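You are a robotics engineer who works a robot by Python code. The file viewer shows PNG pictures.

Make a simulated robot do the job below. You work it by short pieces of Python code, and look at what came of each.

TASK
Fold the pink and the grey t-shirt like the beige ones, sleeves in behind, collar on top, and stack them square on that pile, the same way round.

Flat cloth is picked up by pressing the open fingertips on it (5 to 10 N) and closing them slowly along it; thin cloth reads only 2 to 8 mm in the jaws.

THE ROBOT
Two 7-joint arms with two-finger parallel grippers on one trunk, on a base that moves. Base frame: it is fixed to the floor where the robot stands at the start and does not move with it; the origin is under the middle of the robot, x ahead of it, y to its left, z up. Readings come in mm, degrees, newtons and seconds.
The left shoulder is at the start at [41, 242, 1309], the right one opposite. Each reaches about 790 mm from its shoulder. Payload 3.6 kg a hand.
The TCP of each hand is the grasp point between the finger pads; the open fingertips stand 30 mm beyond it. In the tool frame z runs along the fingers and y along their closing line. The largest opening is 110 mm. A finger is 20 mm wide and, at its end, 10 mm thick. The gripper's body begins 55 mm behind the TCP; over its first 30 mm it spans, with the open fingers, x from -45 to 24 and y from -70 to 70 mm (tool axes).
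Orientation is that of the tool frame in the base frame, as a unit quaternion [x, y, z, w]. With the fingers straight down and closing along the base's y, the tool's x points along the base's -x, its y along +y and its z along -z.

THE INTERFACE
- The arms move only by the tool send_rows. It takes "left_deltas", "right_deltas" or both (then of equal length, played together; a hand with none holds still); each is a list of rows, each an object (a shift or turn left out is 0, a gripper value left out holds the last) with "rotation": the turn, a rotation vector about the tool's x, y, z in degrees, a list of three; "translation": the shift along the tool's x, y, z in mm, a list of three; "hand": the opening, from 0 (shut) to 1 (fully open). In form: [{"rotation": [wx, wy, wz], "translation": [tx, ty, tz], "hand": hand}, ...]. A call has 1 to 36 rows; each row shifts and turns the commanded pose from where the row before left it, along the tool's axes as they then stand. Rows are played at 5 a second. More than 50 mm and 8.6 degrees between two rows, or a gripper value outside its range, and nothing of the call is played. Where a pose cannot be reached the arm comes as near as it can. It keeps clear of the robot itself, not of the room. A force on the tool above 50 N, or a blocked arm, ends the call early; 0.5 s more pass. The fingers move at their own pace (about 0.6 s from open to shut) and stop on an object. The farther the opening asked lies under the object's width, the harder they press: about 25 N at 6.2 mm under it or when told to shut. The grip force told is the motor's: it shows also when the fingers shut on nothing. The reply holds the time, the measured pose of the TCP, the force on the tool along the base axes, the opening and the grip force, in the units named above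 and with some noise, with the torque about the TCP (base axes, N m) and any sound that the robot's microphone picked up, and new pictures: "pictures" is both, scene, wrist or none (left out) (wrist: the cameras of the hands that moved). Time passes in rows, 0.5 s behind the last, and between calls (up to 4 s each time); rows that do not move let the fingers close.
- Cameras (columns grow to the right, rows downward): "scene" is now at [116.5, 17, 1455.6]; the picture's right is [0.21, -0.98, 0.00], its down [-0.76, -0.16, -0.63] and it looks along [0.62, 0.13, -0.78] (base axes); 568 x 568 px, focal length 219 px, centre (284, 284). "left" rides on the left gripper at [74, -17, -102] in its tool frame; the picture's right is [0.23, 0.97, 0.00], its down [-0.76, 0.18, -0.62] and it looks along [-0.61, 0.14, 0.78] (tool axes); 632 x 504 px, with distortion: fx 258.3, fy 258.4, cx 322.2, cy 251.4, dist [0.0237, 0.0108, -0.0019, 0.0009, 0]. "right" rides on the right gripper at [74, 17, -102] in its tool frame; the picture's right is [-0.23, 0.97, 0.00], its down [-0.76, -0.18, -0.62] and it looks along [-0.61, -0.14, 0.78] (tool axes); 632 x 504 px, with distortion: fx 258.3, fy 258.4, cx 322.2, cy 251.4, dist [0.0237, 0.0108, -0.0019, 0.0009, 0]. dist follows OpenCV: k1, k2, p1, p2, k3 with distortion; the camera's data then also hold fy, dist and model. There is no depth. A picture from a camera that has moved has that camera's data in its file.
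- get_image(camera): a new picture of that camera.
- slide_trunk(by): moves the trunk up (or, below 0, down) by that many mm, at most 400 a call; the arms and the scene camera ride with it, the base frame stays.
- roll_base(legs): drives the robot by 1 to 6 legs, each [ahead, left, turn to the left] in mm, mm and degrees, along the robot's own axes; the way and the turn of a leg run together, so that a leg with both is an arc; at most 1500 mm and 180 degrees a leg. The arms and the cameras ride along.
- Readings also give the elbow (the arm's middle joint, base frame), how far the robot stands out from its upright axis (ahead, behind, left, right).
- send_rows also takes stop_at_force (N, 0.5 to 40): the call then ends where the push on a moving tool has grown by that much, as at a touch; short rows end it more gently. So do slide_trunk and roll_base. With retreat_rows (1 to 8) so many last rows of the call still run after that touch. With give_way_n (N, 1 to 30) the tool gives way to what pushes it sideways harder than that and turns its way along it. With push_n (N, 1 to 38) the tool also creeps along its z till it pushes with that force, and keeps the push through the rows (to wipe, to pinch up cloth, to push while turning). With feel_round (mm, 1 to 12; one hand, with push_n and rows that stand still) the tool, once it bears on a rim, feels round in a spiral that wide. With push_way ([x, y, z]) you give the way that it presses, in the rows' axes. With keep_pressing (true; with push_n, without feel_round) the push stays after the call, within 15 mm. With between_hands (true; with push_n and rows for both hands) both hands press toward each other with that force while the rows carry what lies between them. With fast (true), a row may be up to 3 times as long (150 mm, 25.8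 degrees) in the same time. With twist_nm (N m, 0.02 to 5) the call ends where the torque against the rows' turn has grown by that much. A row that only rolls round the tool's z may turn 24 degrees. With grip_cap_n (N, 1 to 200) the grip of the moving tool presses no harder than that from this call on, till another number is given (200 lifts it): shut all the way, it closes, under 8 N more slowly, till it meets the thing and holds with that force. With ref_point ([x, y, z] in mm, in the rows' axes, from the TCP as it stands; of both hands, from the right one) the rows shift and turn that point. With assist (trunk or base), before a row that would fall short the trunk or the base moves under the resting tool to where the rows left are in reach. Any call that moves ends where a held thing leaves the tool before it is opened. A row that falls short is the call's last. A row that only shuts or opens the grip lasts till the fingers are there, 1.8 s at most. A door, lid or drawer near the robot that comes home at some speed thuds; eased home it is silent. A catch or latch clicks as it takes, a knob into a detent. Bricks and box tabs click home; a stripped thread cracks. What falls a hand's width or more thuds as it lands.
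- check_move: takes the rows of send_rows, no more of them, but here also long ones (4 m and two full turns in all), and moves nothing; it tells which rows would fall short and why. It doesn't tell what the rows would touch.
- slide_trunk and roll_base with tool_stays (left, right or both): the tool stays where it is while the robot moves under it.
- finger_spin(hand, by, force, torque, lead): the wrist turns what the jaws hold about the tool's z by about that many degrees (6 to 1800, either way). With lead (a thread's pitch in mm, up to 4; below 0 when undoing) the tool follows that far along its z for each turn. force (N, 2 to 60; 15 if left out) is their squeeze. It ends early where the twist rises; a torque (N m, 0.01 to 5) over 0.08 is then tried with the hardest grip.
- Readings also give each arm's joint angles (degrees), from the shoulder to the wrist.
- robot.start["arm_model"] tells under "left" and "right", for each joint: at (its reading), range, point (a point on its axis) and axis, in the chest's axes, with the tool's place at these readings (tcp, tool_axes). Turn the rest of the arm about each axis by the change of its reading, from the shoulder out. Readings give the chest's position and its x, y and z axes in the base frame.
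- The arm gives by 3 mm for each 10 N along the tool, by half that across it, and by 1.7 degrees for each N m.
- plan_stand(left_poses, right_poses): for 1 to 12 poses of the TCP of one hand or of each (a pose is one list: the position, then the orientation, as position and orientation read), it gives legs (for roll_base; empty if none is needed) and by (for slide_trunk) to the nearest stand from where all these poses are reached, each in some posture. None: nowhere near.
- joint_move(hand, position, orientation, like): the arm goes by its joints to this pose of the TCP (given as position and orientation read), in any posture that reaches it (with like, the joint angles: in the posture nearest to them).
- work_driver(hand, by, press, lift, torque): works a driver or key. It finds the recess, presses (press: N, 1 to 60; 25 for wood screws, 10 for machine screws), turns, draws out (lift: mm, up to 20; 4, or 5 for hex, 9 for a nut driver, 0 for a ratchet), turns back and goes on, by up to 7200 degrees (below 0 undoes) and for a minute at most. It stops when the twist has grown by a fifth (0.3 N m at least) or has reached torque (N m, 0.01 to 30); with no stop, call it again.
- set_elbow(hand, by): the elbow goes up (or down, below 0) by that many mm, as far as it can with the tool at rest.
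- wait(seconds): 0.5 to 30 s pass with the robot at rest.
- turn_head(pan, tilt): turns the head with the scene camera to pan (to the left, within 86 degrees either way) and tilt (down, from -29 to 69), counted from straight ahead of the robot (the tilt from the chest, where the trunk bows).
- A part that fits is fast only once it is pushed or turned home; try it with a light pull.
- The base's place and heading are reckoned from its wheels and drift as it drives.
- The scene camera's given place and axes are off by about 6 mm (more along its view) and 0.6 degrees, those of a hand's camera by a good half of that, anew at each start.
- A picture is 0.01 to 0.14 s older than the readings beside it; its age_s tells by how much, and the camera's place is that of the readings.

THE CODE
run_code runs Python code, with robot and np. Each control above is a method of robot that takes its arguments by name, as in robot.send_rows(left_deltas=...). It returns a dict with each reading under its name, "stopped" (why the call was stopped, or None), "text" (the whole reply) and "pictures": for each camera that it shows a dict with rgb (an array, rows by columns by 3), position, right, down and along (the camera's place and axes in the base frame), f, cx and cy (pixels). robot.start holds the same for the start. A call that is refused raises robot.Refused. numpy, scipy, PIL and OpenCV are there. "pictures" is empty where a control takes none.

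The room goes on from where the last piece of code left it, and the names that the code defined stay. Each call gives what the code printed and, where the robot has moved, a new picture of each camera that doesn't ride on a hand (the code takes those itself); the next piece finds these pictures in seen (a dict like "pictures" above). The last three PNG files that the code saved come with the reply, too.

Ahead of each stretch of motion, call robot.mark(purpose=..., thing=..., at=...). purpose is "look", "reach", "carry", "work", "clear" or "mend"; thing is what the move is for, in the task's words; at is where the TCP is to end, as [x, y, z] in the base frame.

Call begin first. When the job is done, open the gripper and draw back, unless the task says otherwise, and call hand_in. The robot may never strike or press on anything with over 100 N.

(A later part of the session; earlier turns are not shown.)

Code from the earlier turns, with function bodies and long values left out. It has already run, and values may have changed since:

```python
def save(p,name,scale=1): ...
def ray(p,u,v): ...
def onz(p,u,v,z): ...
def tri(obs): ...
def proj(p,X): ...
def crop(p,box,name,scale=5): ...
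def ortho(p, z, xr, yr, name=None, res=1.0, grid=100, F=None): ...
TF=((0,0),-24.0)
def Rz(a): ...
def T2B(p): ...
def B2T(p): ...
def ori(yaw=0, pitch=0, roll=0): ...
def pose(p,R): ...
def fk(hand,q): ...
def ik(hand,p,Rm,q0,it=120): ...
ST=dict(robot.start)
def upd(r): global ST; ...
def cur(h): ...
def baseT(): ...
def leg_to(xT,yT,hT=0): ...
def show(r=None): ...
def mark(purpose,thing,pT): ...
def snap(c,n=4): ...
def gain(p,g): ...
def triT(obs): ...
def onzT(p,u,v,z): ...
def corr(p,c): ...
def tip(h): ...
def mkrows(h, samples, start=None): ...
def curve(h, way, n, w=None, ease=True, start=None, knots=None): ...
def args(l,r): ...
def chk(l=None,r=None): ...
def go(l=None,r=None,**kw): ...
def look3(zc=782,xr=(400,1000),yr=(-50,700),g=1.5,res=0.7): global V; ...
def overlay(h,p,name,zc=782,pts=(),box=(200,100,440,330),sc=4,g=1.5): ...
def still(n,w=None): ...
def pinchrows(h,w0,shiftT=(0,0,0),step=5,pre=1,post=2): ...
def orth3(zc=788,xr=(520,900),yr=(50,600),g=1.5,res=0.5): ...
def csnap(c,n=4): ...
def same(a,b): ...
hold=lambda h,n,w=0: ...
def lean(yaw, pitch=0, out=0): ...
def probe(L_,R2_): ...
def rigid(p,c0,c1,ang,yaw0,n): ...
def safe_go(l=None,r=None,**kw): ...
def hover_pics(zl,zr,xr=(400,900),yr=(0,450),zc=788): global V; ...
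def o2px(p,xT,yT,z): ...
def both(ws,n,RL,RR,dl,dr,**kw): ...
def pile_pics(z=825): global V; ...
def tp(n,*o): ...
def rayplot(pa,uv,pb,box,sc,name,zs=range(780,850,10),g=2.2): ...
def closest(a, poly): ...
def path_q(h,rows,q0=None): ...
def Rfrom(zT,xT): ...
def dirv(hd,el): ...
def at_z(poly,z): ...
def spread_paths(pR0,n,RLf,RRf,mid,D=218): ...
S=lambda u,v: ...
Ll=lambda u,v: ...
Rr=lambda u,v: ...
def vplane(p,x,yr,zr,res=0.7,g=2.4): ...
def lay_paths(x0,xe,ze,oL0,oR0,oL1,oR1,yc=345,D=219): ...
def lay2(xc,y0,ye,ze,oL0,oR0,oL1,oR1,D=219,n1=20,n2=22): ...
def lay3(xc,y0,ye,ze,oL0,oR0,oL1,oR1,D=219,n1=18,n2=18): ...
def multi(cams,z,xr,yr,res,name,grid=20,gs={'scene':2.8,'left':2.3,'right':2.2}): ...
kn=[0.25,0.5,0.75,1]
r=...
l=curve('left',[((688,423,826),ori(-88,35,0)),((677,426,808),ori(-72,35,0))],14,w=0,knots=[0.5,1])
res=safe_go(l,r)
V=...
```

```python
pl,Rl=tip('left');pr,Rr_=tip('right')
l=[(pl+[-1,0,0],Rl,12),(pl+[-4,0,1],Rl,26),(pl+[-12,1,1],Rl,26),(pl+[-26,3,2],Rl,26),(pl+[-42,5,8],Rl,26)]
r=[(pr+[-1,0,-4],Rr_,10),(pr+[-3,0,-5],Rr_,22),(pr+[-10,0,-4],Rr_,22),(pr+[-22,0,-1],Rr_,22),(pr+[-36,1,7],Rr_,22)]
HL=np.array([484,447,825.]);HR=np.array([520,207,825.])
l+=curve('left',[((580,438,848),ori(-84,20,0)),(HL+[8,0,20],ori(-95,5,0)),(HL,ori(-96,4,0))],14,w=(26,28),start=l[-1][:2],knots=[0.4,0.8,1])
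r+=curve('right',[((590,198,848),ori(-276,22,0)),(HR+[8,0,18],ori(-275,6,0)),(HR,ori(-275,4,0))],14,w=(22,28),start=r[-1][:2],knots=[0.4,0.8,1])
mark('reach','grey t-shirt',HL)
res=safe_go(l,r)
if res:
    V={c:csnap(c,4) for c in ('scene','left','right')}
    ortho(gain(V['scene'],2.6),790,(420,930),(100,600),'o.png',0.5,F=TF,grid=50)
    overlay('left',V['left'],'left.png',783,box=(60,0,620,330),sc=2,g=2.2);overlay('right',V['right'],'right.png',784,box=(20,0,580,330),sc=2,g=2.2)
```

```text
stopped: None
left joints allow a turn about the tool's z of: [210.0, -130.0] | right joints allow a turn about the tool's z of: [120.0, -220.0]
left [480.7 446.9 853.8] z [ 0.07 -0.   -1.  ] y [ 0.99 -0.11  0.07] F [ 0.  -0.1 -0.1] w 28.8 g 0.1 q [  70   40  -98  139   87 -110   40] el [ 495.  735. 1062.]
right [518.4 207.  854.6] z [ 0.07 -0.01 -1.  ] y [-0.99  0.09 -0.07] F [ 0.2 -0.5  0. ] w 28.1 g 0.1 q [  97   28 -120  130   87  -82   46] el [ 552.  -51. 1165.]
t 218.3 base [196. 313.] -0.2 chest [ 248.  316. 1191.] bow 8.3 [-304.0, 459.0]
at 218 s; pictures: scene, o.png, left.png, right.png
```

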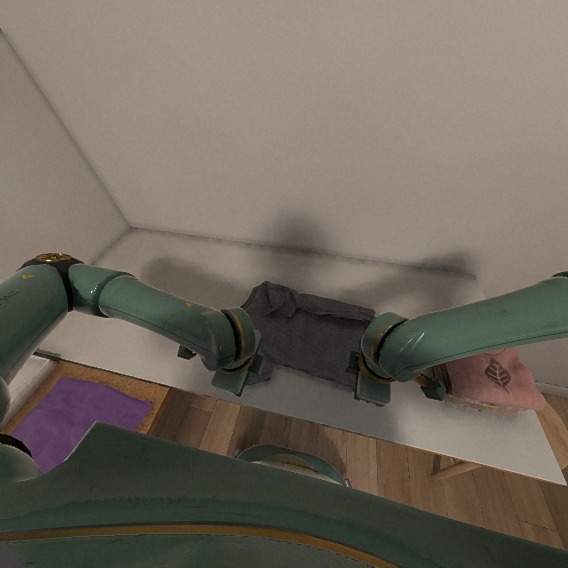

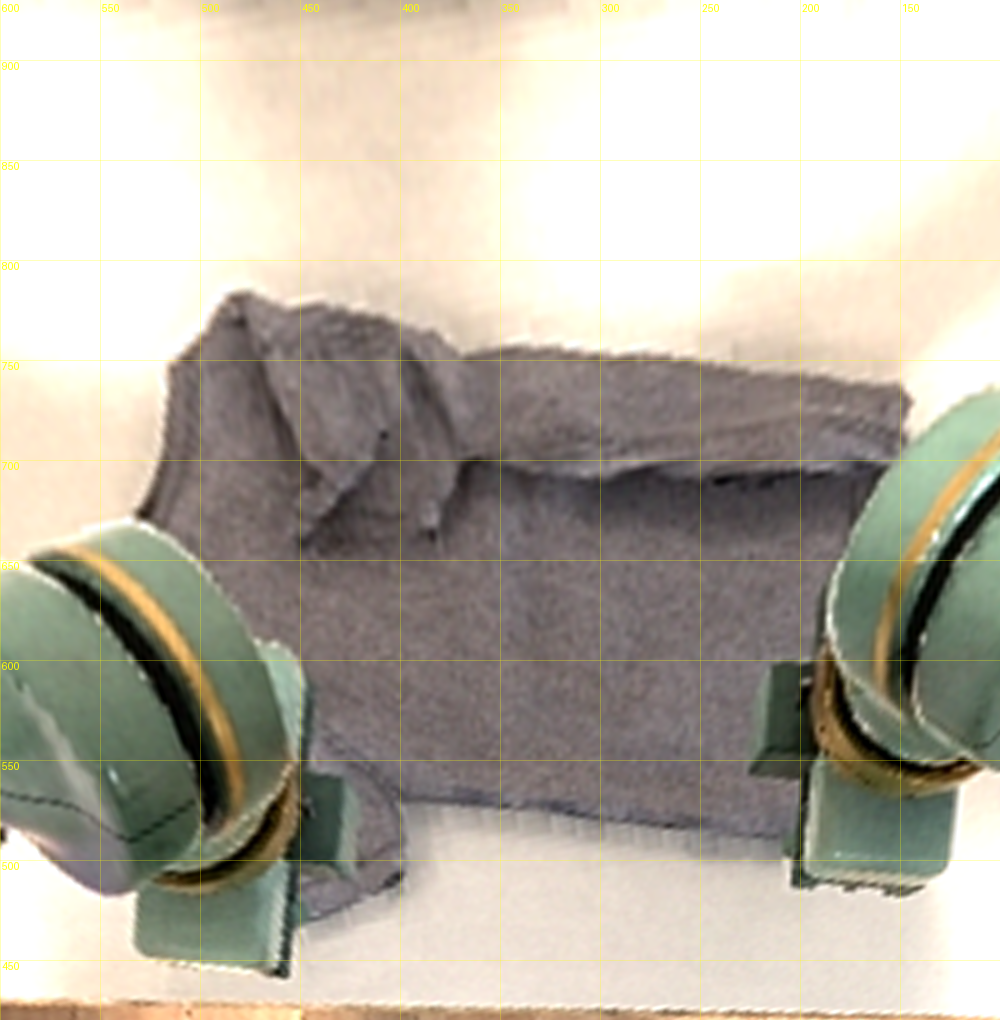

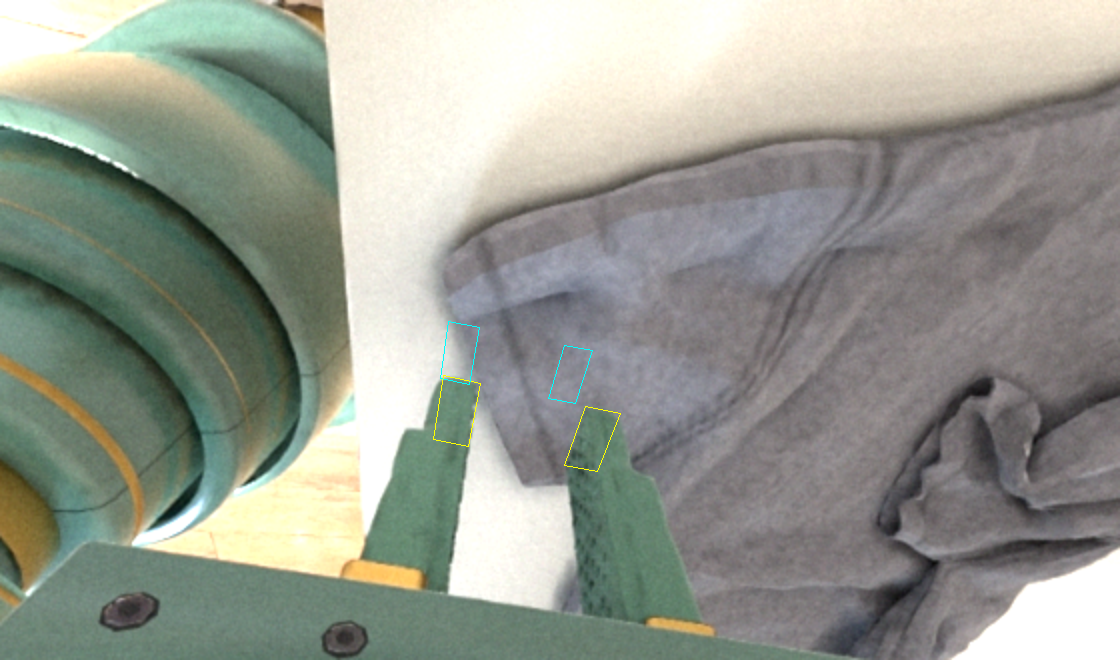

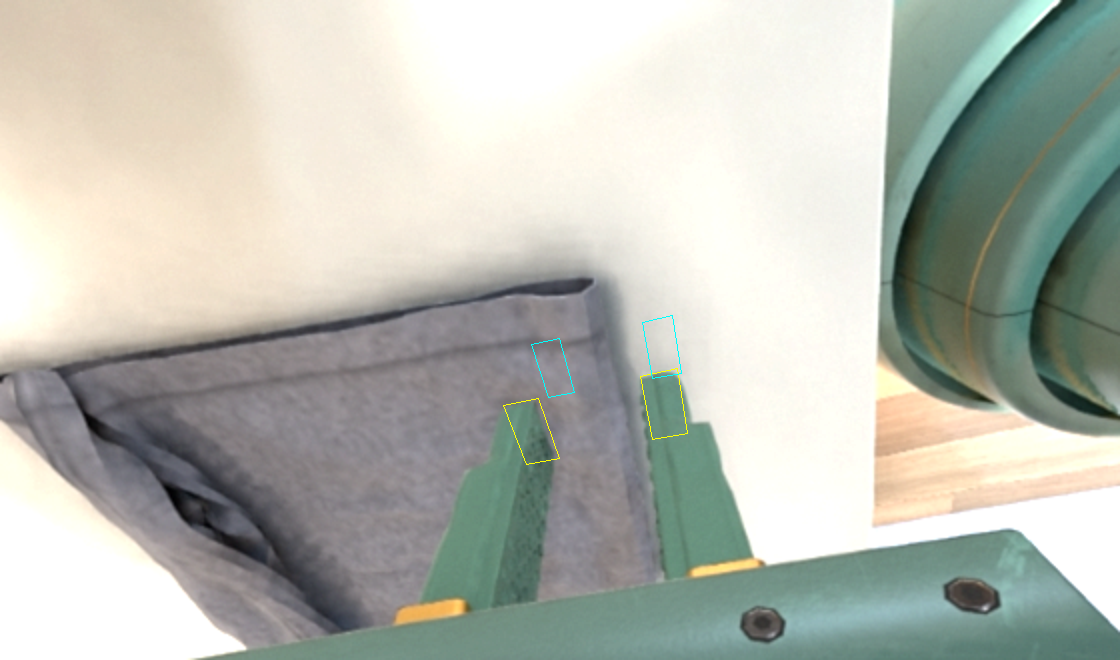

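```python
pl,Rl=tip('left');pr,Rr_=tip('right')
l=curve('left',[((478,444,803),Rl),((477,444,787),Rl)],5,knots=[0.55,1]);r=curve('right',[((526,205,803),Rr_),((527,205,789),Rr_)],5,knots=[0.55,1])
mark('reach','grey t-shirt',l[-1][0])
go(l,r)
V={c:csnap(c,2) for c in ('left','right')}
overlay('left',V['left'],'left0.png',782,box=(200,110,440,330),sc=3,g=2.4)
a,b=same(pinchrows('left',28,(12,-1,0),pre=5,post=4),pinchrows('right',28,(12,-1,0),pre=5,post=4))
res=upd(robot.send_rows(left_deltas=a,right_deltas=b,push_n=7));show(res)
print(tip('left')[0],tip('right')[0])
V={c:csnap(c,3) for c in ('scene','left','right')}
crop(gain(V['left'],2.2),(200,90,440,310),'left.png',4);crop(gain(V['right'],2.2),(200,90,440,310),'right.png',4)
```

```text
stopped: None
left joints allow a turn about the tool's z of: [210.0, -140.0] | right joints allow a turn about the tool's z of: [130.0, -220.0]
left [475.1 444.1 816.6] z [ 0.08 -0.   -1.  ] y [ 0.99 -0.1   0.08] F [-0.1 -0.  -0.2] w 28.8 g 0.0 q [  64   39 -100  134   79 -106   37] el [ 482.  732. 1039.]
right [524.4 205.7 819.2] z [ 0.07 -0.01 -1.  ] y [-0.99  0.09 -0.07] F [-0.2 -0.6 -0.1] w 28.1 g 0.0 q [  92   27 -122  125   82  -80   44] el [ 549.  -49. 1139.]
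t 219.7 base [196. 313.] -0.2 chest [ 248.  316. 1191.] bow 8.3 [-304.0, 459.0]
stopped: None
left joints allow a turn about the tool's z of: [210.0, -140.0] | right joints allow a turn about the tool's z of: [130.0, -220.0]
left [486.7 442.1 809.6] z [ 0.07 -0.   -1.  ] y [ 0.99 -0.1   0.07] F [-1.6  0.3  6.6] w 2.9 g 19.0 q [  64   39  -99  131   78 -104   34] el [ 483.  729. 1038.]
right [535.8 205.2 812.4] z [ 0.07 -0.01 -1.  ] y [-0.99  0.09 -0.07] F [-2.1  0.3  6.1] w 7.6 g 2.8 q [  91   27 -122  122   82  -78   41] el [ 548.  -49. 1135.]
t 222.7 base [196. 313.] -0.2 chest [ 247.  316. 1191.] bow 8.2 [-304.0, 459.0]
[488.86657092 442.02786199 779.68049493] [537.91603776 204.95520849 782.47712661]
at 223 s; pictures: scene, left0.png, left.png, right.png
```

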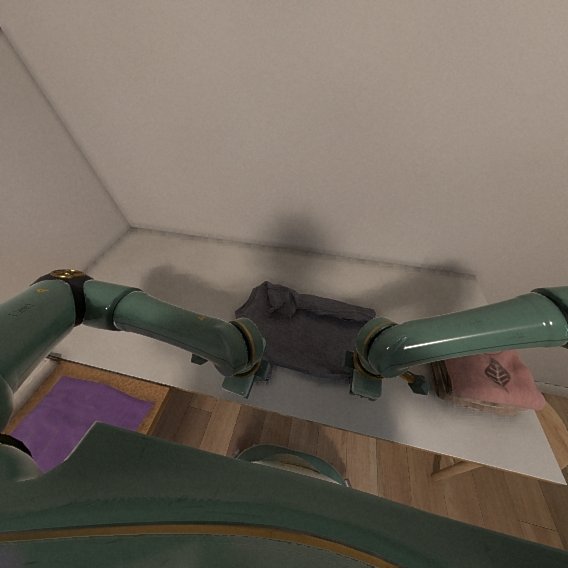

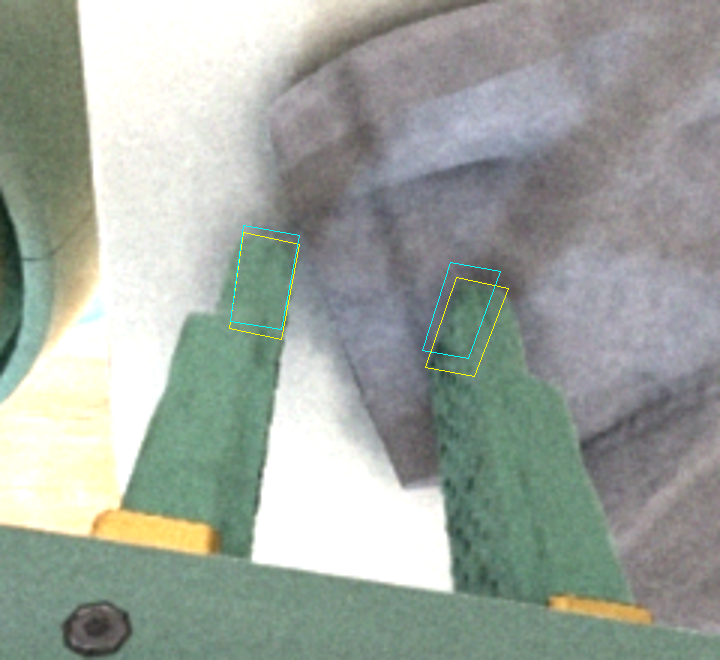

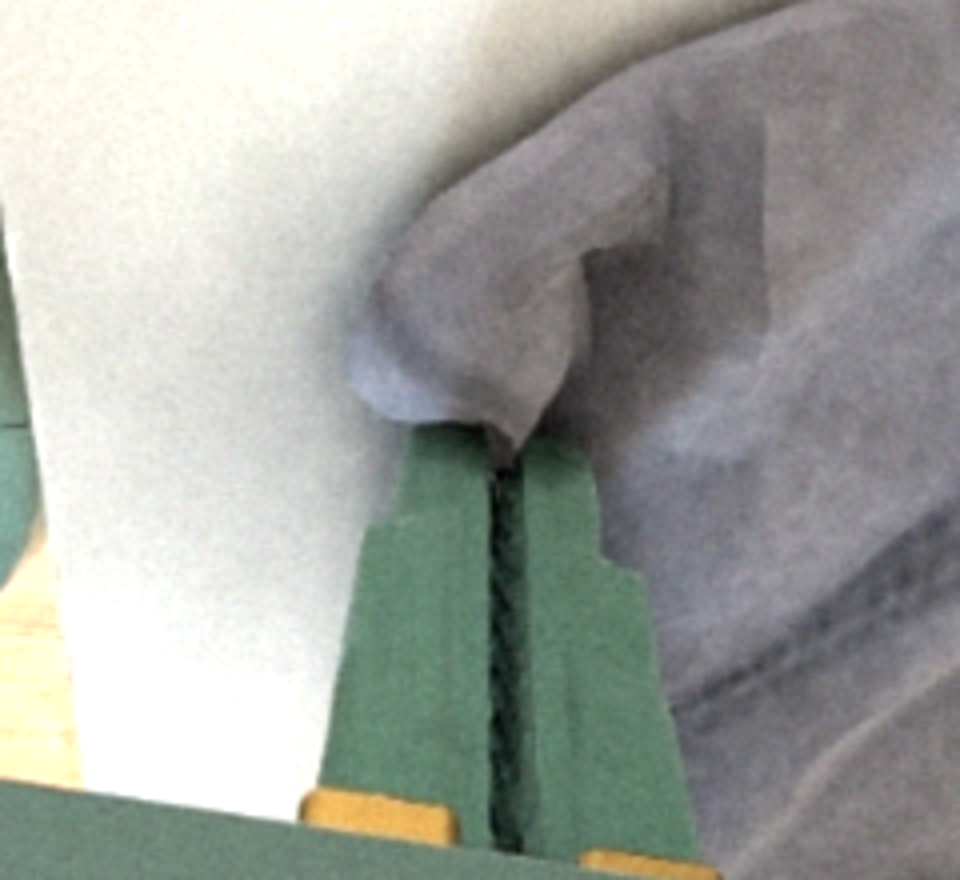

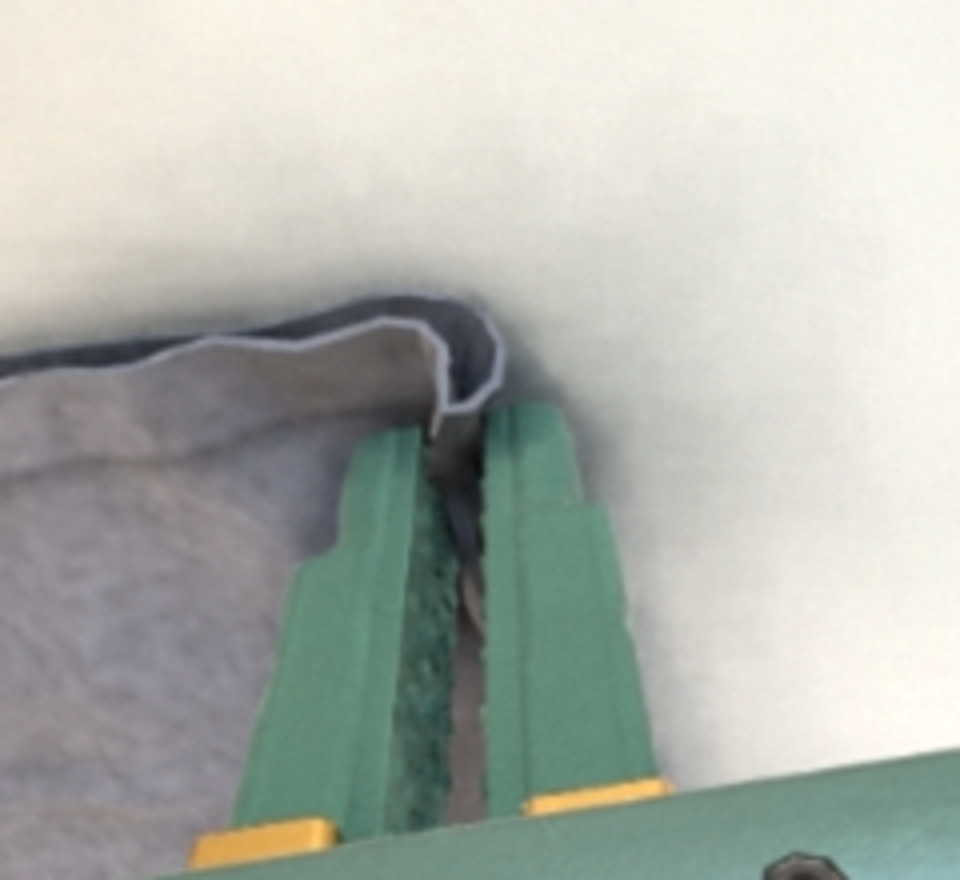

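```python
res=upd(robot.send_rows(right_deltas=[{'hand':0.0},{'hand':0.0}],grip_cap_n=200));show(res);print(res['text'])
p=csnap('right',2);crop(gain(p,2.2),(200,90,440,310),'right.png',4)
```

```text
stopped: None
right joints allow a turn about the tool's z of: [130.0, -220.0]
left [486.7 442.1 809.6] z [ 0.07 -0.   -1.  ] y [ 0.99 -0.1   0.07] F [-1.6  0.4  6.6] w 2.9 g 18.9 q [  64   39  -99  131   78 -104   34] el [ 483.  729. 1038.]
right [535.8 205.2 812.4] z [ 0.07 -0.01 -1.  ] y [-0.99  0.09 -0.07] F [-2.   0.4  6. ] w 7.6 g 2.7 q [  91   27 -122  122   82  -78   41] el [ 548.  -49. 1135.]
t 223.2 base [196. 313.] -0.2 chest [ 247.  316. 1191.] bow 8.2 [-304.0, 459.0]
t: 223.2
left_position: [624.4, 205.9, 809.6]
left_orientation: [0.865, 0.5, 0.021, 0.03]
left_wrist_force: [-1.3, 1.0, 6.6]
left_mean force: [-1.32, 0.94, 6.6]
left_torque: [0.01, 0.02, 0.01]
left_gripper_width: 2.9
left_finger_force: 18.9
left_joint angles: [64.0, 38.9, -99.0, 131.4, 78.4, -104.4, 33.7]
left_elbow: [738.0, 469.1, 1038.0]
right_position: [572.9, -30.5, 812.4]
right_orientation: [-0.507, 0.861, -0.031, 0.018]
right_wrist_force: [-1.7, 1.2, 6.0]
right_mean force: [-1.8, 1.07, 6.07]
right_torque: [0.01, -0.05, 0.01]
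right_gripper_width: 7.6
right_finger_force: 2.7
right_joint angles: [90.7, 27.3, -121.5, 121.7, 81.9, -78.2, 40.7]
right_elbow: [481.0, -267.8, 1135.1]
right joints allow a turn about the tool's z of: [130.0, -220.0]
trunk travel left (down, up): [-304.0, 459.0]
robot x, y, heading: [306.5, 206.0, -24.2]
stands out: [420.0, 320.0, 480.0, 430.0]
chest position: [354.4, 188.0, 1191.0]
chest axes: [[0.9013, -0.4088, -0.1433], [0.4131, 0.9107, -0.0001], [0.1306, -0.0591, 0.9897]]
head pan, tilt: [12.2, 50.8]
at 223 s; pictures: scene, right.png
```

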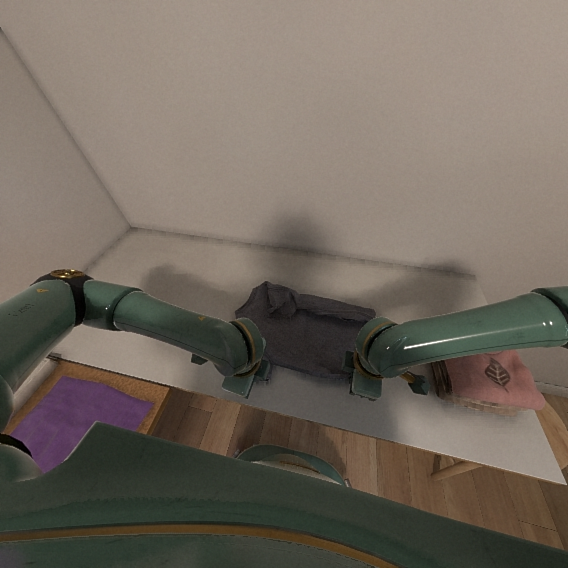

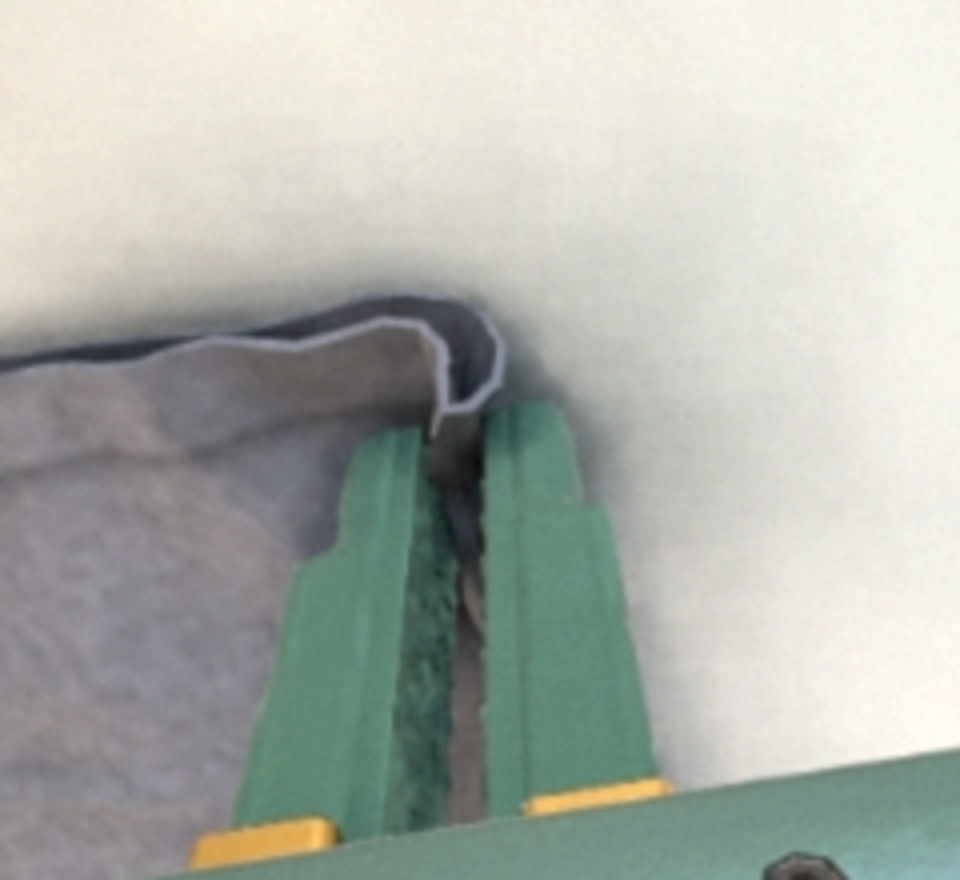

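```python
pr,Rr_=tip('right');print(pr,ST['t'])
mark('mend','grey t-shirt',pr+[0,0,1])
res=upd(robot.send_rows(right_deltas=[{'translation':[0,0,-3.0],'hand':12/110.},{'hand':0.0},{'hand':0.0}]));show(res)
p=csnap('right',2);crop(gain(p,2.2),(200,90,440,310),'right.png',4);print(tip('right')[0])
```

```text
[537.91603776 204.95520849 782.47712661] 223.2
stopped: None
right joints allow a turn about the tool's z of: [130.0, -220.0]
left [487.1 441.9 809.6] z [ 0.07 -0.   -1.  ] y [ 0.99 -0.1   0.07] F [-1.6  0.3  6.5] w 2.9 g 18.5 q [  64   39  -99  131   78 -104   34] el [ 483.  729. 1038.]
right [536.5 204.2 813.6] z [ 0.07 -0.01 -1.  ] y [-0.99  0.09 -0.07] F [-0.1  0.3  1.1] w 2.5 g 25.4 q [  91   28 -121  122   82  -78   40] el [ 549.  -50. 1136.]
t 224.3 base [196. 313.] -0.2 chest [ 248.  316. 1191.] bow 8.3 [-304.0, 459.0]
[538.67818537 203.98097493 783.67712661]
at 224 s; pictures: scene, right.png
```

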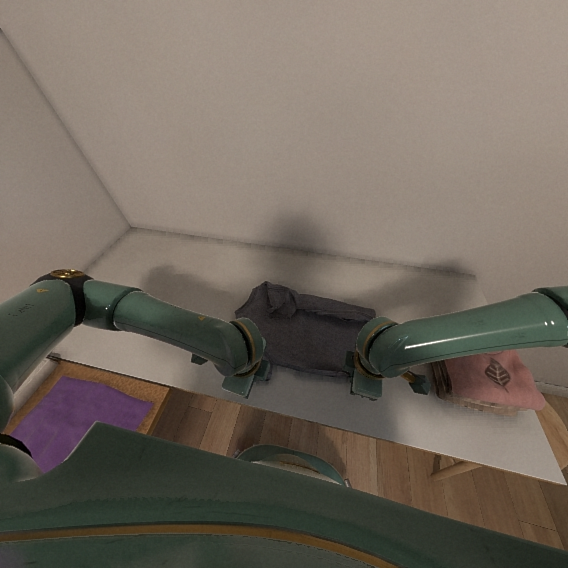

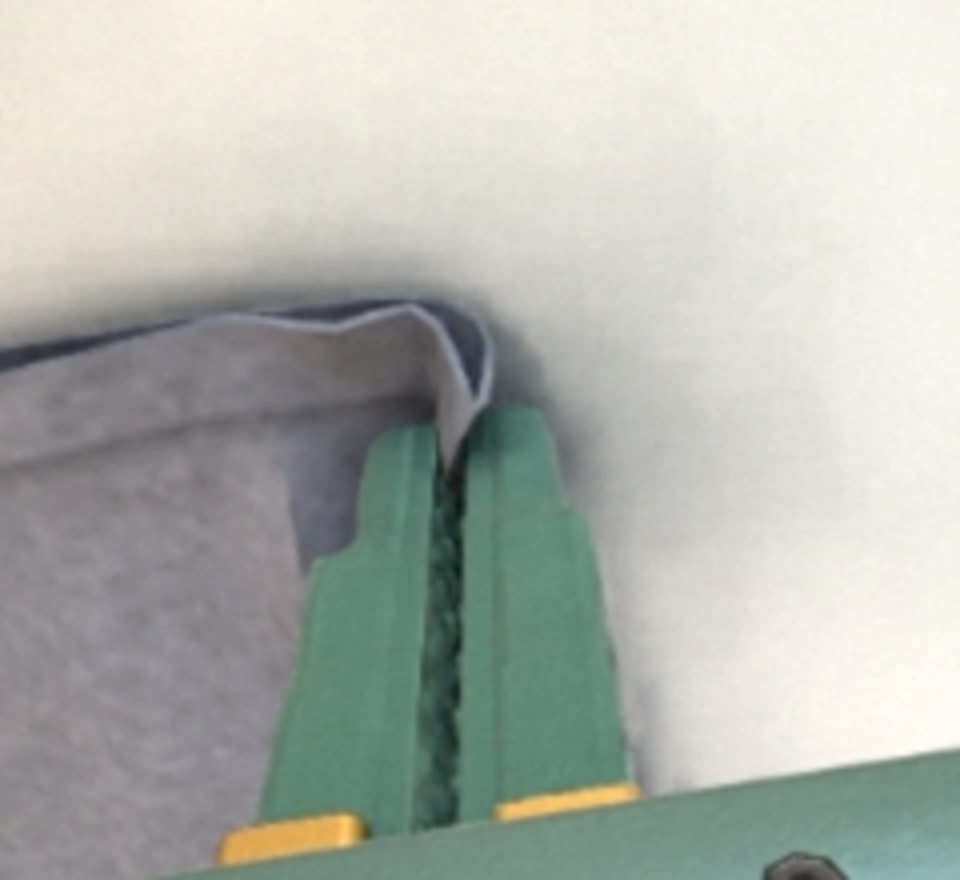

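```python
kn=[0.22,0.5,0.76,1]
l=curve('left',[((518,439,835),ori(-96,-6,0)),((590,433,885),ori(-96,-18,0)),((654,428,864),ori(-96,-26,0)),((694,424,828),ori(-96,-29,0))],18,w=0,knots=kn)
r=curve('right',[((547,203,805),ori(-275,-5,0)),((564,201,821),ori(-275,-20,0)),((583,199,818),ori(-275,-33,0)),((595,198,805),ori(-275,-42,0))],18,w=0,knots=kn)
mark('work','grey t-shirt',l[-1][0])
res=safe_go(l,r)
if res:
    V={c:csnap(c,4) for c in ('scene','left','right')}
    ortho(gain(V['scene'],2.6),792,(480,860),(100,600),'o.png',0.45,F=TF,grid=50)
    save(gain(V['left'],2.0),'l.png',2);save(gain(V['right'],2.0),'r.png',2)
```

```text
stopped: None
left joints allow a turn about the tool's z of: [180.0, -200.0] | right joints allow a turn about the tool's z of: [180.0, -210.0]
left [708.7 424.1 851.7] z [-0.48 -0.   -0.88] y [ 0.87 -0.11 -0.48] F [0.2 0.5 0.1] w 2.9 g 18.5 q [  80   10  -89   47  139 -123  -15] el [ 565.  579. 1091.]
right [615.7 198.  826.3] z [-0.67  0.01 -0.74] y [-0.74  0.08  0.67] F [-0.2 -0.4  0.5] w 2.5 g 25.4 q [  84   15 -110   64  155 -112   -5] el [ 560.   15. 1102.]
t 228.3 base [196. 313.] -0.2 chest [ 248.  315. 1191.] bow 8.3 [-304.0, 459.0]
at 229 s; pictures: scene, o.png, l.png, r.png
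```

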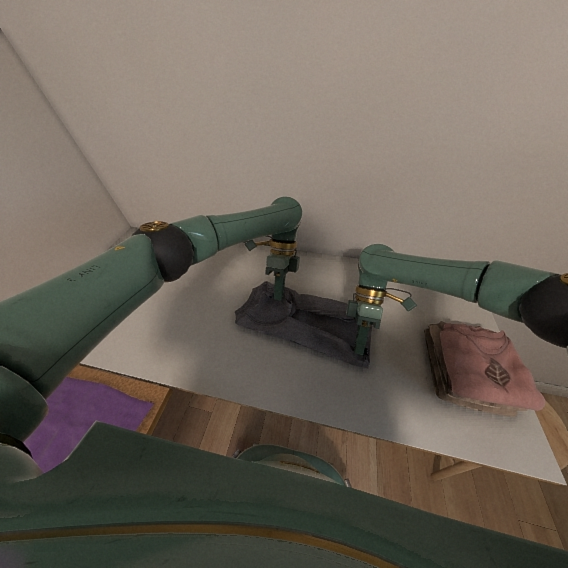

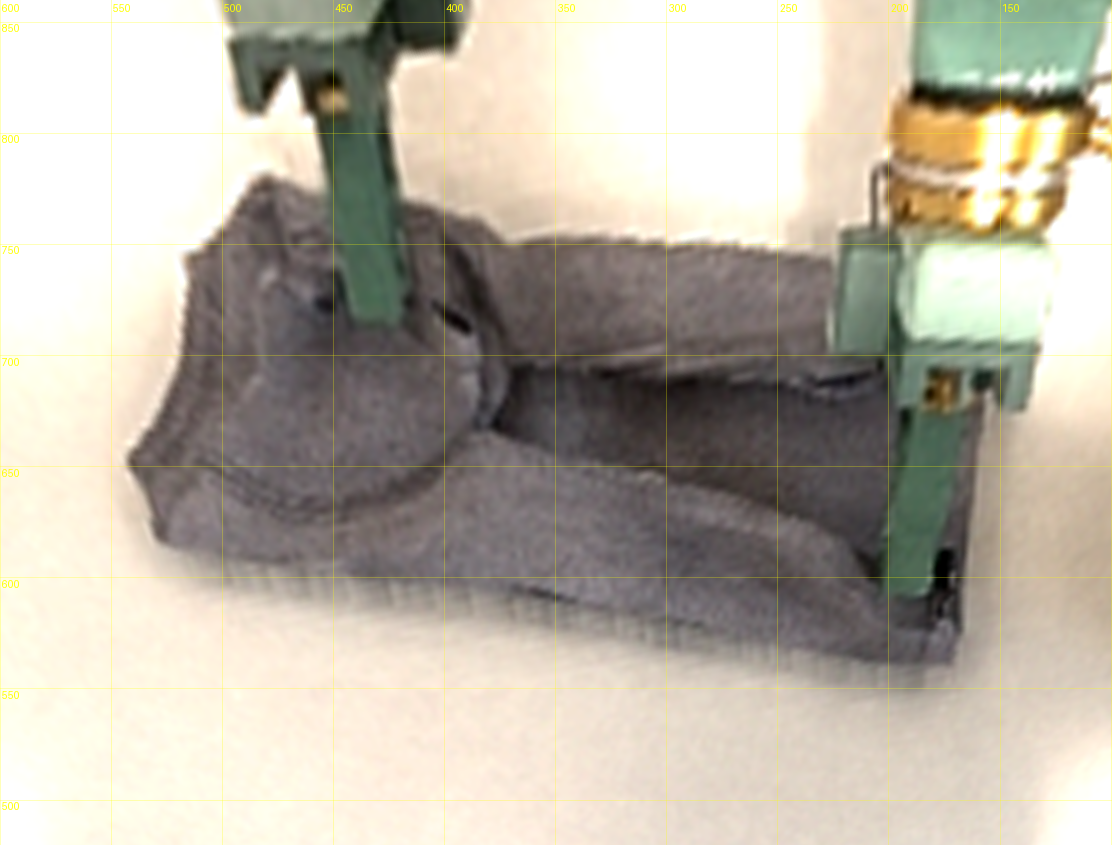

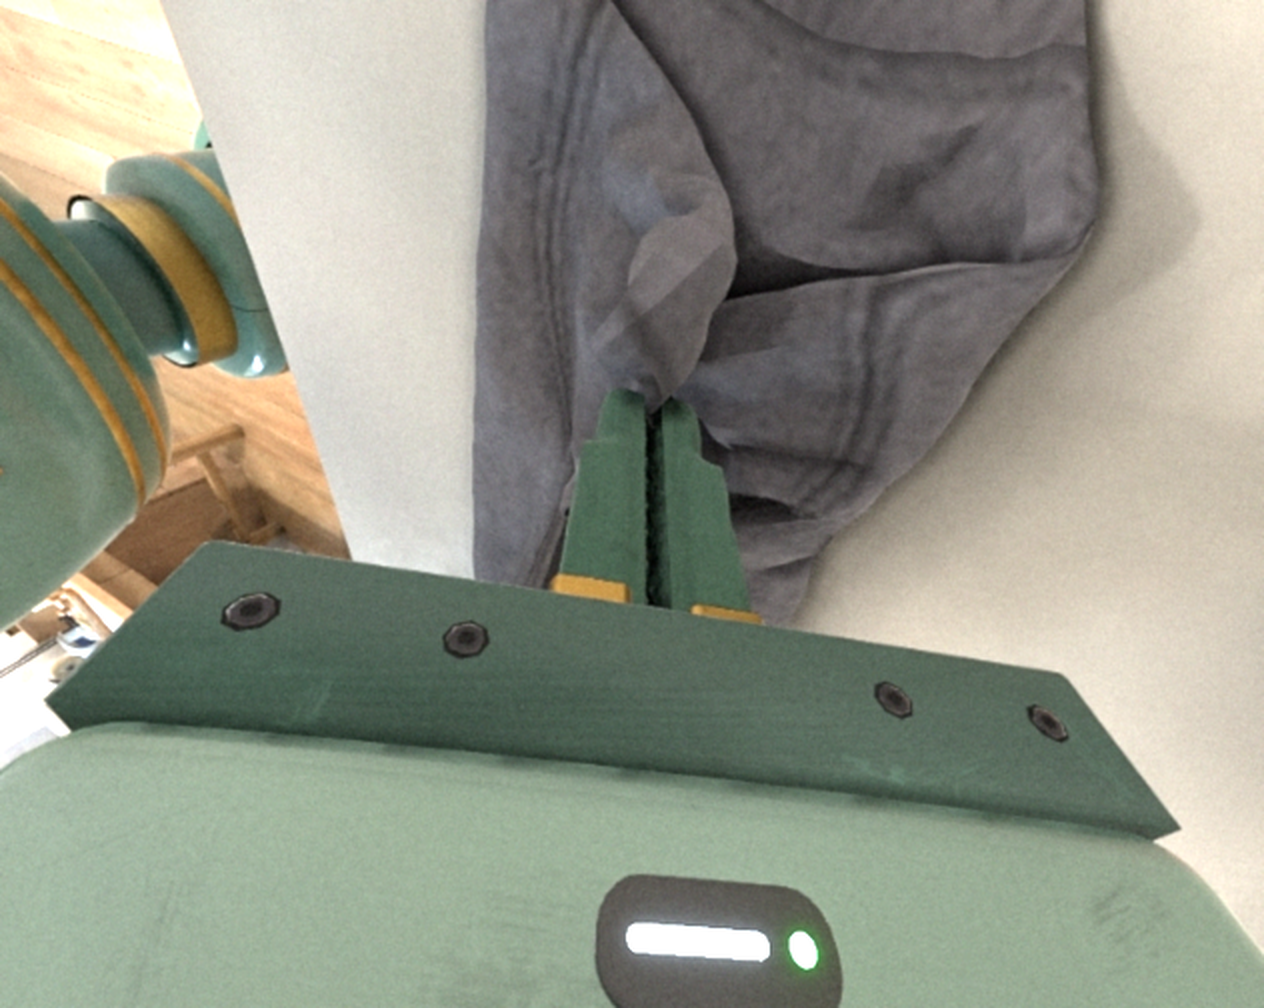

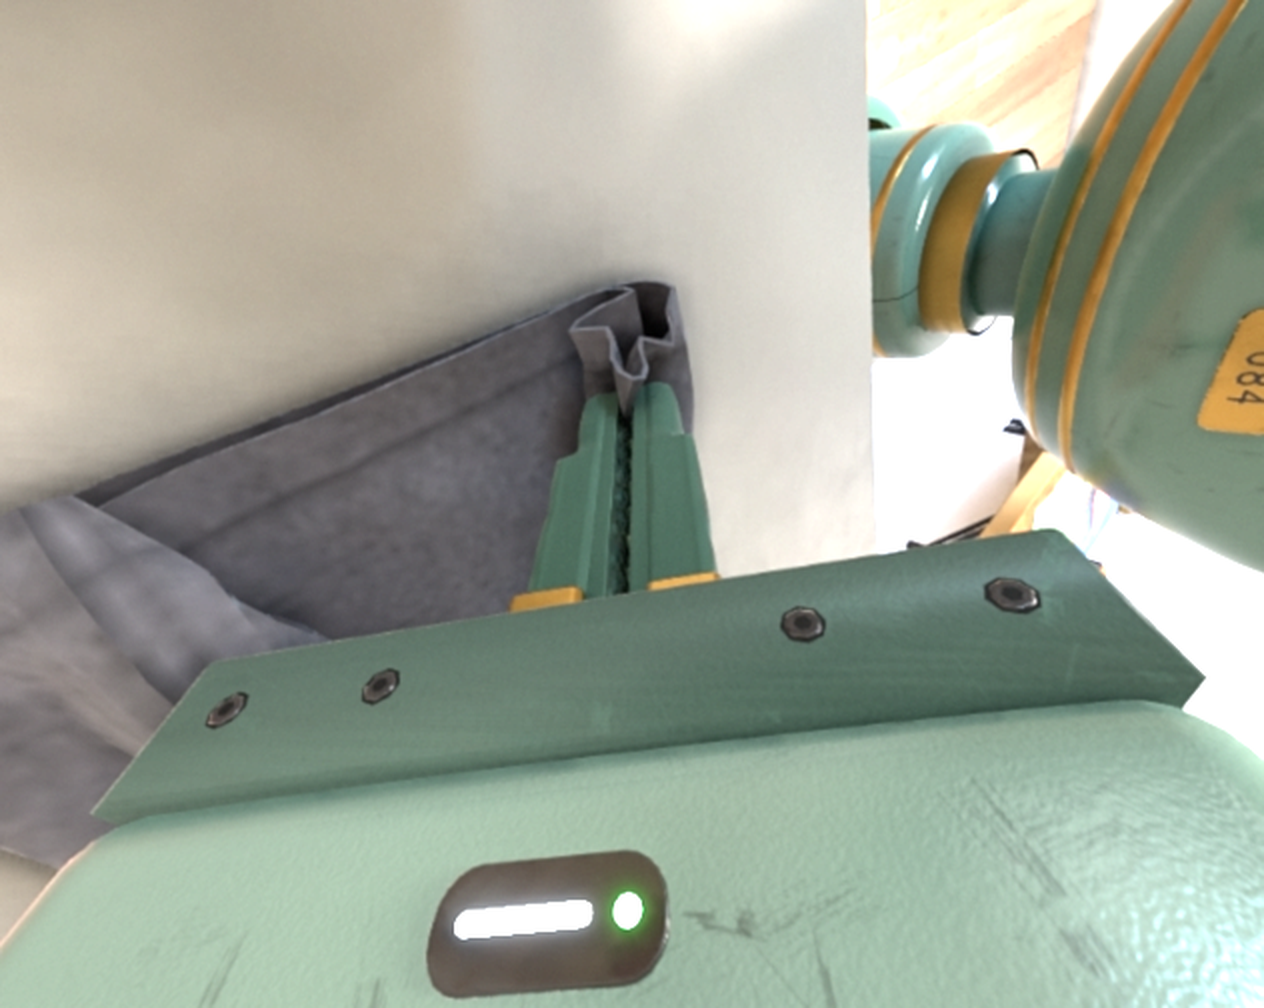

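```python
l=[((697,424,825),ori(-96,-28,0),0),((700,424,822),ori(-96,-28,0),0),((702,424,821),ori(-96,-27,0),0),((703,424,821),ori(-96,-27,0),12),((706,424,823),ori(-96,-26,0),24),((716,423,824),ori(-96,-24,0),24),((730,422,827),ori(-96,-21,0),24),((742,422,836),ori(-96,-18,0),24)]
r=[((601,198,806),ori(-275,-42,0),0),((607,197,805),ori(-275,-42,0),0),((611,197,803),ori(-275,-42,0),0),((612,197,803),ori(-275,-42,0),11),((615,197,805),ori(-275,-41,0),22),((624,196,805),ori(-275,-40,0),22),((636,195,807),ori(-275,-38,0),22),((648,194,816),ori(-275,-35,0),22)]
l=[(np.array(a,float),b,c) for a,b,c in l];r=[(np.array(a,float),b,c) for a,b,c in r]
HL=np.array([712,500,835.]);HR=np.array([655,195,835.])
l+=curve('left',[((742,445,862),ori(-96,-10,0)),(HL,ori(-96,0,0))],9,w=(24,0),start=l[-1][:2])
r+=curve('right',[((657,194,840),ori(-275,-20,0)),(HR,ori(-275,0,0))],9,w=(22,0),start=r[-1][:2])
mark('clear','grey t-shirt',HL)
res=safe_go(l,r)
if res:
    V={c:csnap(c,4) for c in ('scene','left','right')}
    ortho(gain(V['scene'],2.6),792,(480,860),(100,600),'o.png',0.45,F=TF,grid=50)
    overlay('left',V['left'],'left.png',785,box=(60,0,620,330),sc=2,g=2.2);overlay('right',V['right'],'right.png',785,box=(20,0,580,330),sc=2,g=2.2)
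```

```text
stopped: None
left joints allow a turn about the tool's z of: [160.0, -190.0] | right joints allow a turn about the tool's z of: [170.0, -190.0]
left [712.6 499.9 866.1] z [-0.  0. -1.] y [ 0.99 -0.11 -0.  ] F [ 0.2  0.4 -0.5] w 0.0 g 19.6 q [  79   36  -86   90  105 -100  -11] el [ 525.  717. 1101.]
right [655.5 195.1 864.7] z [-0. -0. -1.] y [-1.    0.09  0.  ] F [-0.1 -0.  -0.2] w 0.0 g 19.3 q [  90   30 -104  100  105  -88   13] el [ 546.  -58. 1141.]
t 232.7 base [196. 313.] -0.2 chest [ 248.  316. 1191.] bow 8.3 [-304.0, 459.0]
at 233 s; pictures: scene, o.png, left.png, right.png
```

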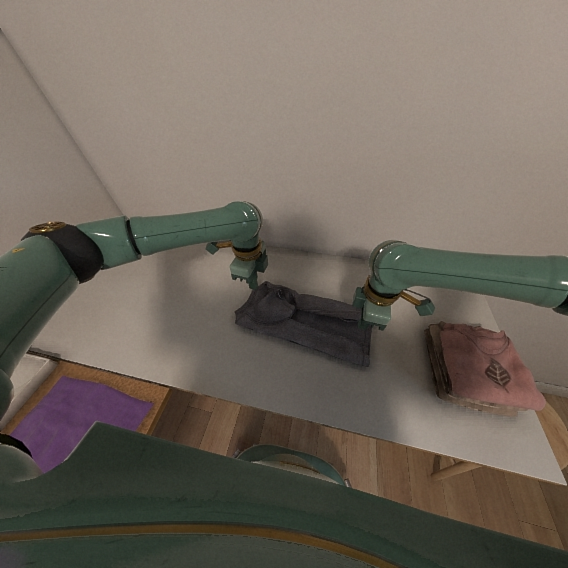

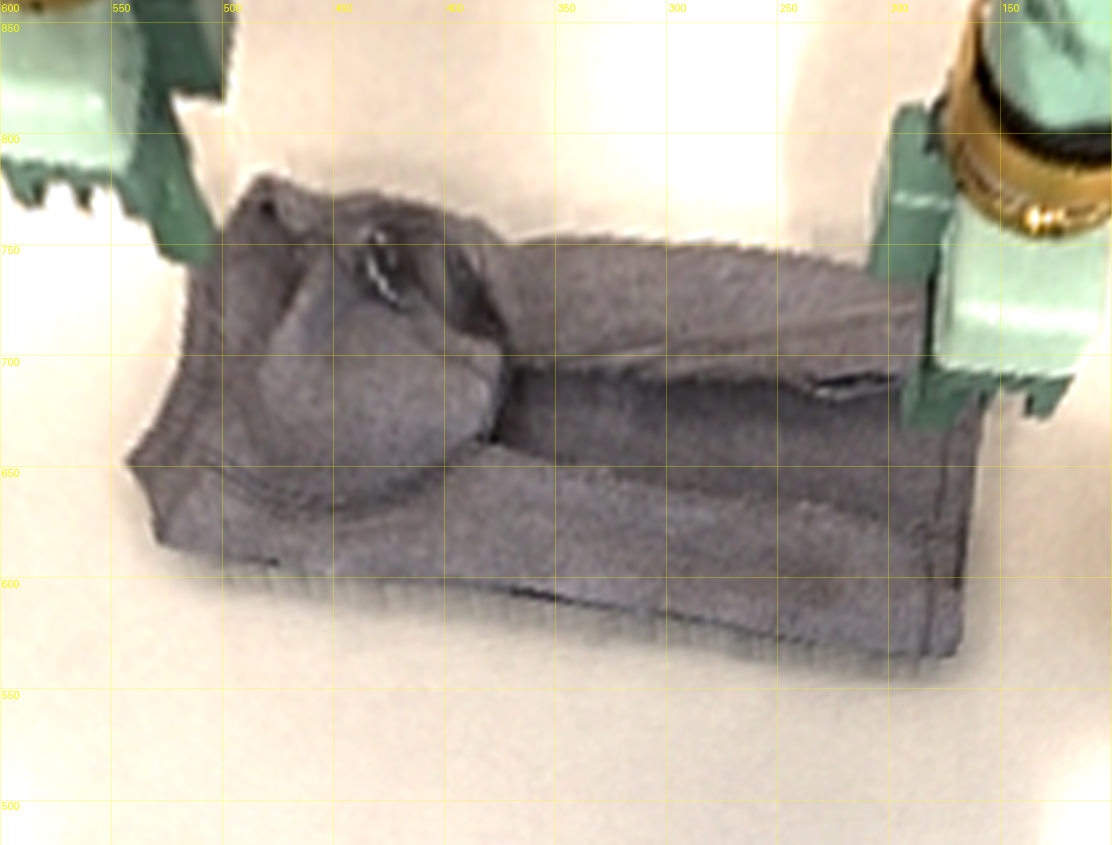

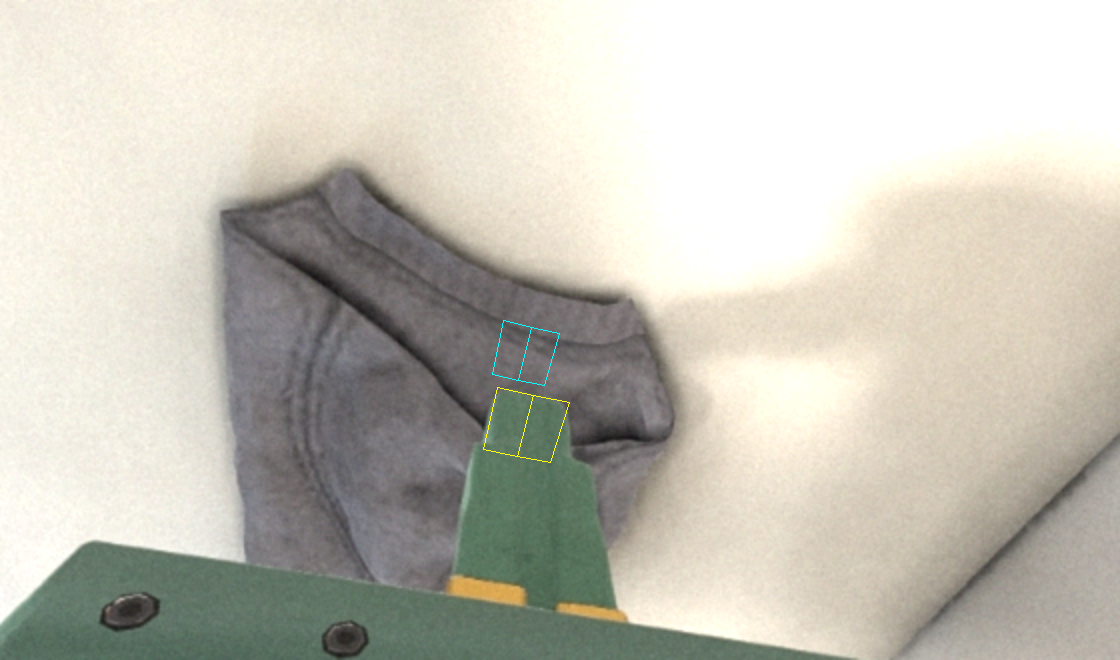

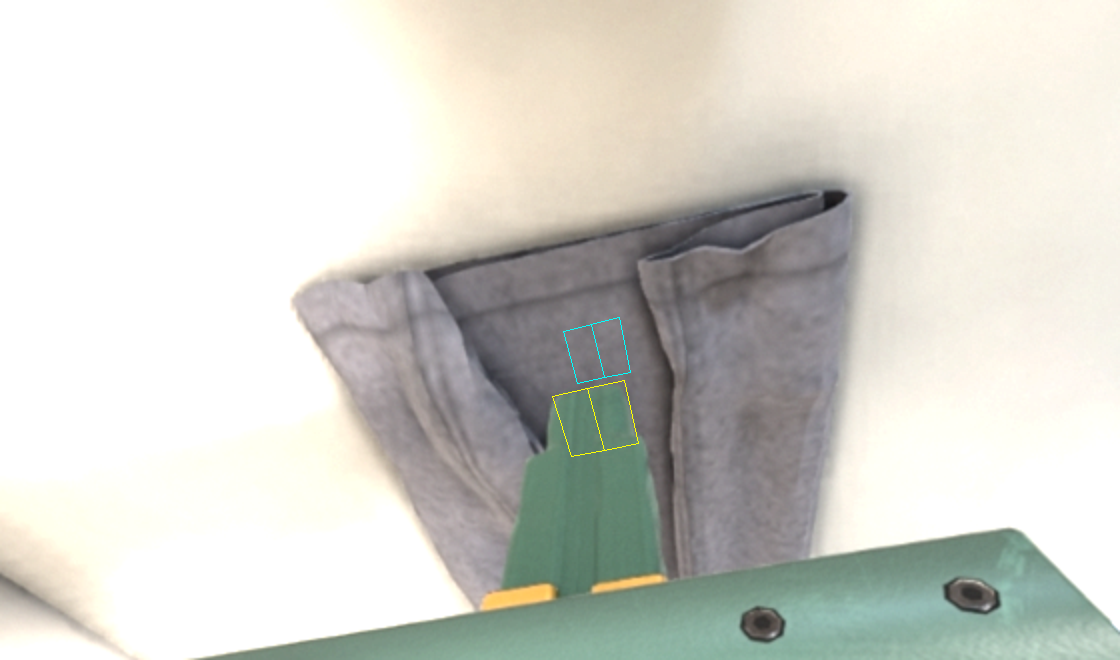

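```python
PL=np.array([711,497,783.]);PR=np.array([655,200,786.])
l=curve('left',[(PL,ori(-96,0,0))],5,w=0);r=curve('right',[(PR,ori(-275,0,0))],5,w=0)
c0=np.array([673.5,333.5,0]);c1=np.array([650,280,0.])
n=24
l2=rigid(PL,c0,c1,97.7,-96,n);r2=rigid(PR,c0,c1,97.7,-275,n)
chk(l+l2,r+r2)
t=robot.check_move(**args(l+l2,r+r2))['text']
if 'every row' in t:
    mark('reach','grey t-shirt',PL)
    go(l,r)
    pl,_=tip('left');pr,_=tip('right')
    l2=rigid(pl,c0,c1,97.7,-96,n);r2=rigid(pr,c0,c1,97.7,-275,n)
    a=args(l2,r2)
    mark('work','grey t-shirt',l2[-1][0])
    res=upd(robot.send_rows(left_deltas=still(4)+a['left_deltas'],right_deltas=still(4)+a['right_deltas'],push_n=3));show(res)
    V={c:csnap(c,4) for c in ('scene','left','right')}
    ortho(gain(V['scene'],2.6),792,(400,880),(120,440),'o.png',0.45,F=TF,grid=50)
    save(gain(V['left'],2.0),'l.png',2);save(gain(V['right'],2.0),'r.png',2)
```

```text
left_deltas 29 max step 17.6 5.1
right_deltas 29 max step 12.4 5.1
every row is in reach
stopped: None
left joints allow a turn about the tool's z of: [150.0, -190.0] | right joints allow a turn about the tool's z of: [160.0, -180.0]
left [710.9 497.3 812.5] z [-0.  0. -1.] y [ 0.99 -0.1  -0.  ] F [ 0.4 -0.   0.1] w 0.0 g 19.4 q [ 73  34 -86  85  98 -94 -15] el [ 521.  704. 1072.]
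right [654.8 200.4 815.8] z [ 0.   -0.01 -1.  ] y [-1.    0.09 -0.  ] F [-0.4  0.   0. ] w 0.0 g 19.5 q [  85   27 -106   95   99  -83   11] el [ 546.  -45. 1113.]
t 234.1 base [196. 313.] -0.2 chest [ 248.  316. 1191.] bow 8.3 [-304.0, 459.0]
stopped: None
left joints allow a turn about the tool's z of: [310.0, -30.0] | right joints allow a turn about the tool's z of: [290.0, -50.0]
left [482.6 295.2 809.6] z [ 0.01  0.   -1.  ] y [-0.03  1.    0.  ] F [-0.3  0.3  3.5] w 0.0 g 19.3 q [  69    9 -101  112   90 -106  142] el [ 539.  576. 1031.]
right [784.2 279.5 813.2] z [ 0.  0. -1.] y [ 0.04 -1.    0.  ] F [-0.2 -1.4  2.1] w 0.0 g 19.6 q [  78   -3  -89   37  102  -90 -115] el [ 557.  118. 1083.]
t 240.2 base [196. 313.] -0.2 chest [ 248.  316. 1191.] bow 8.3 [-304.0, 459.0]
at 240 s; pictures: scene, o.png, l.png, r.png
```

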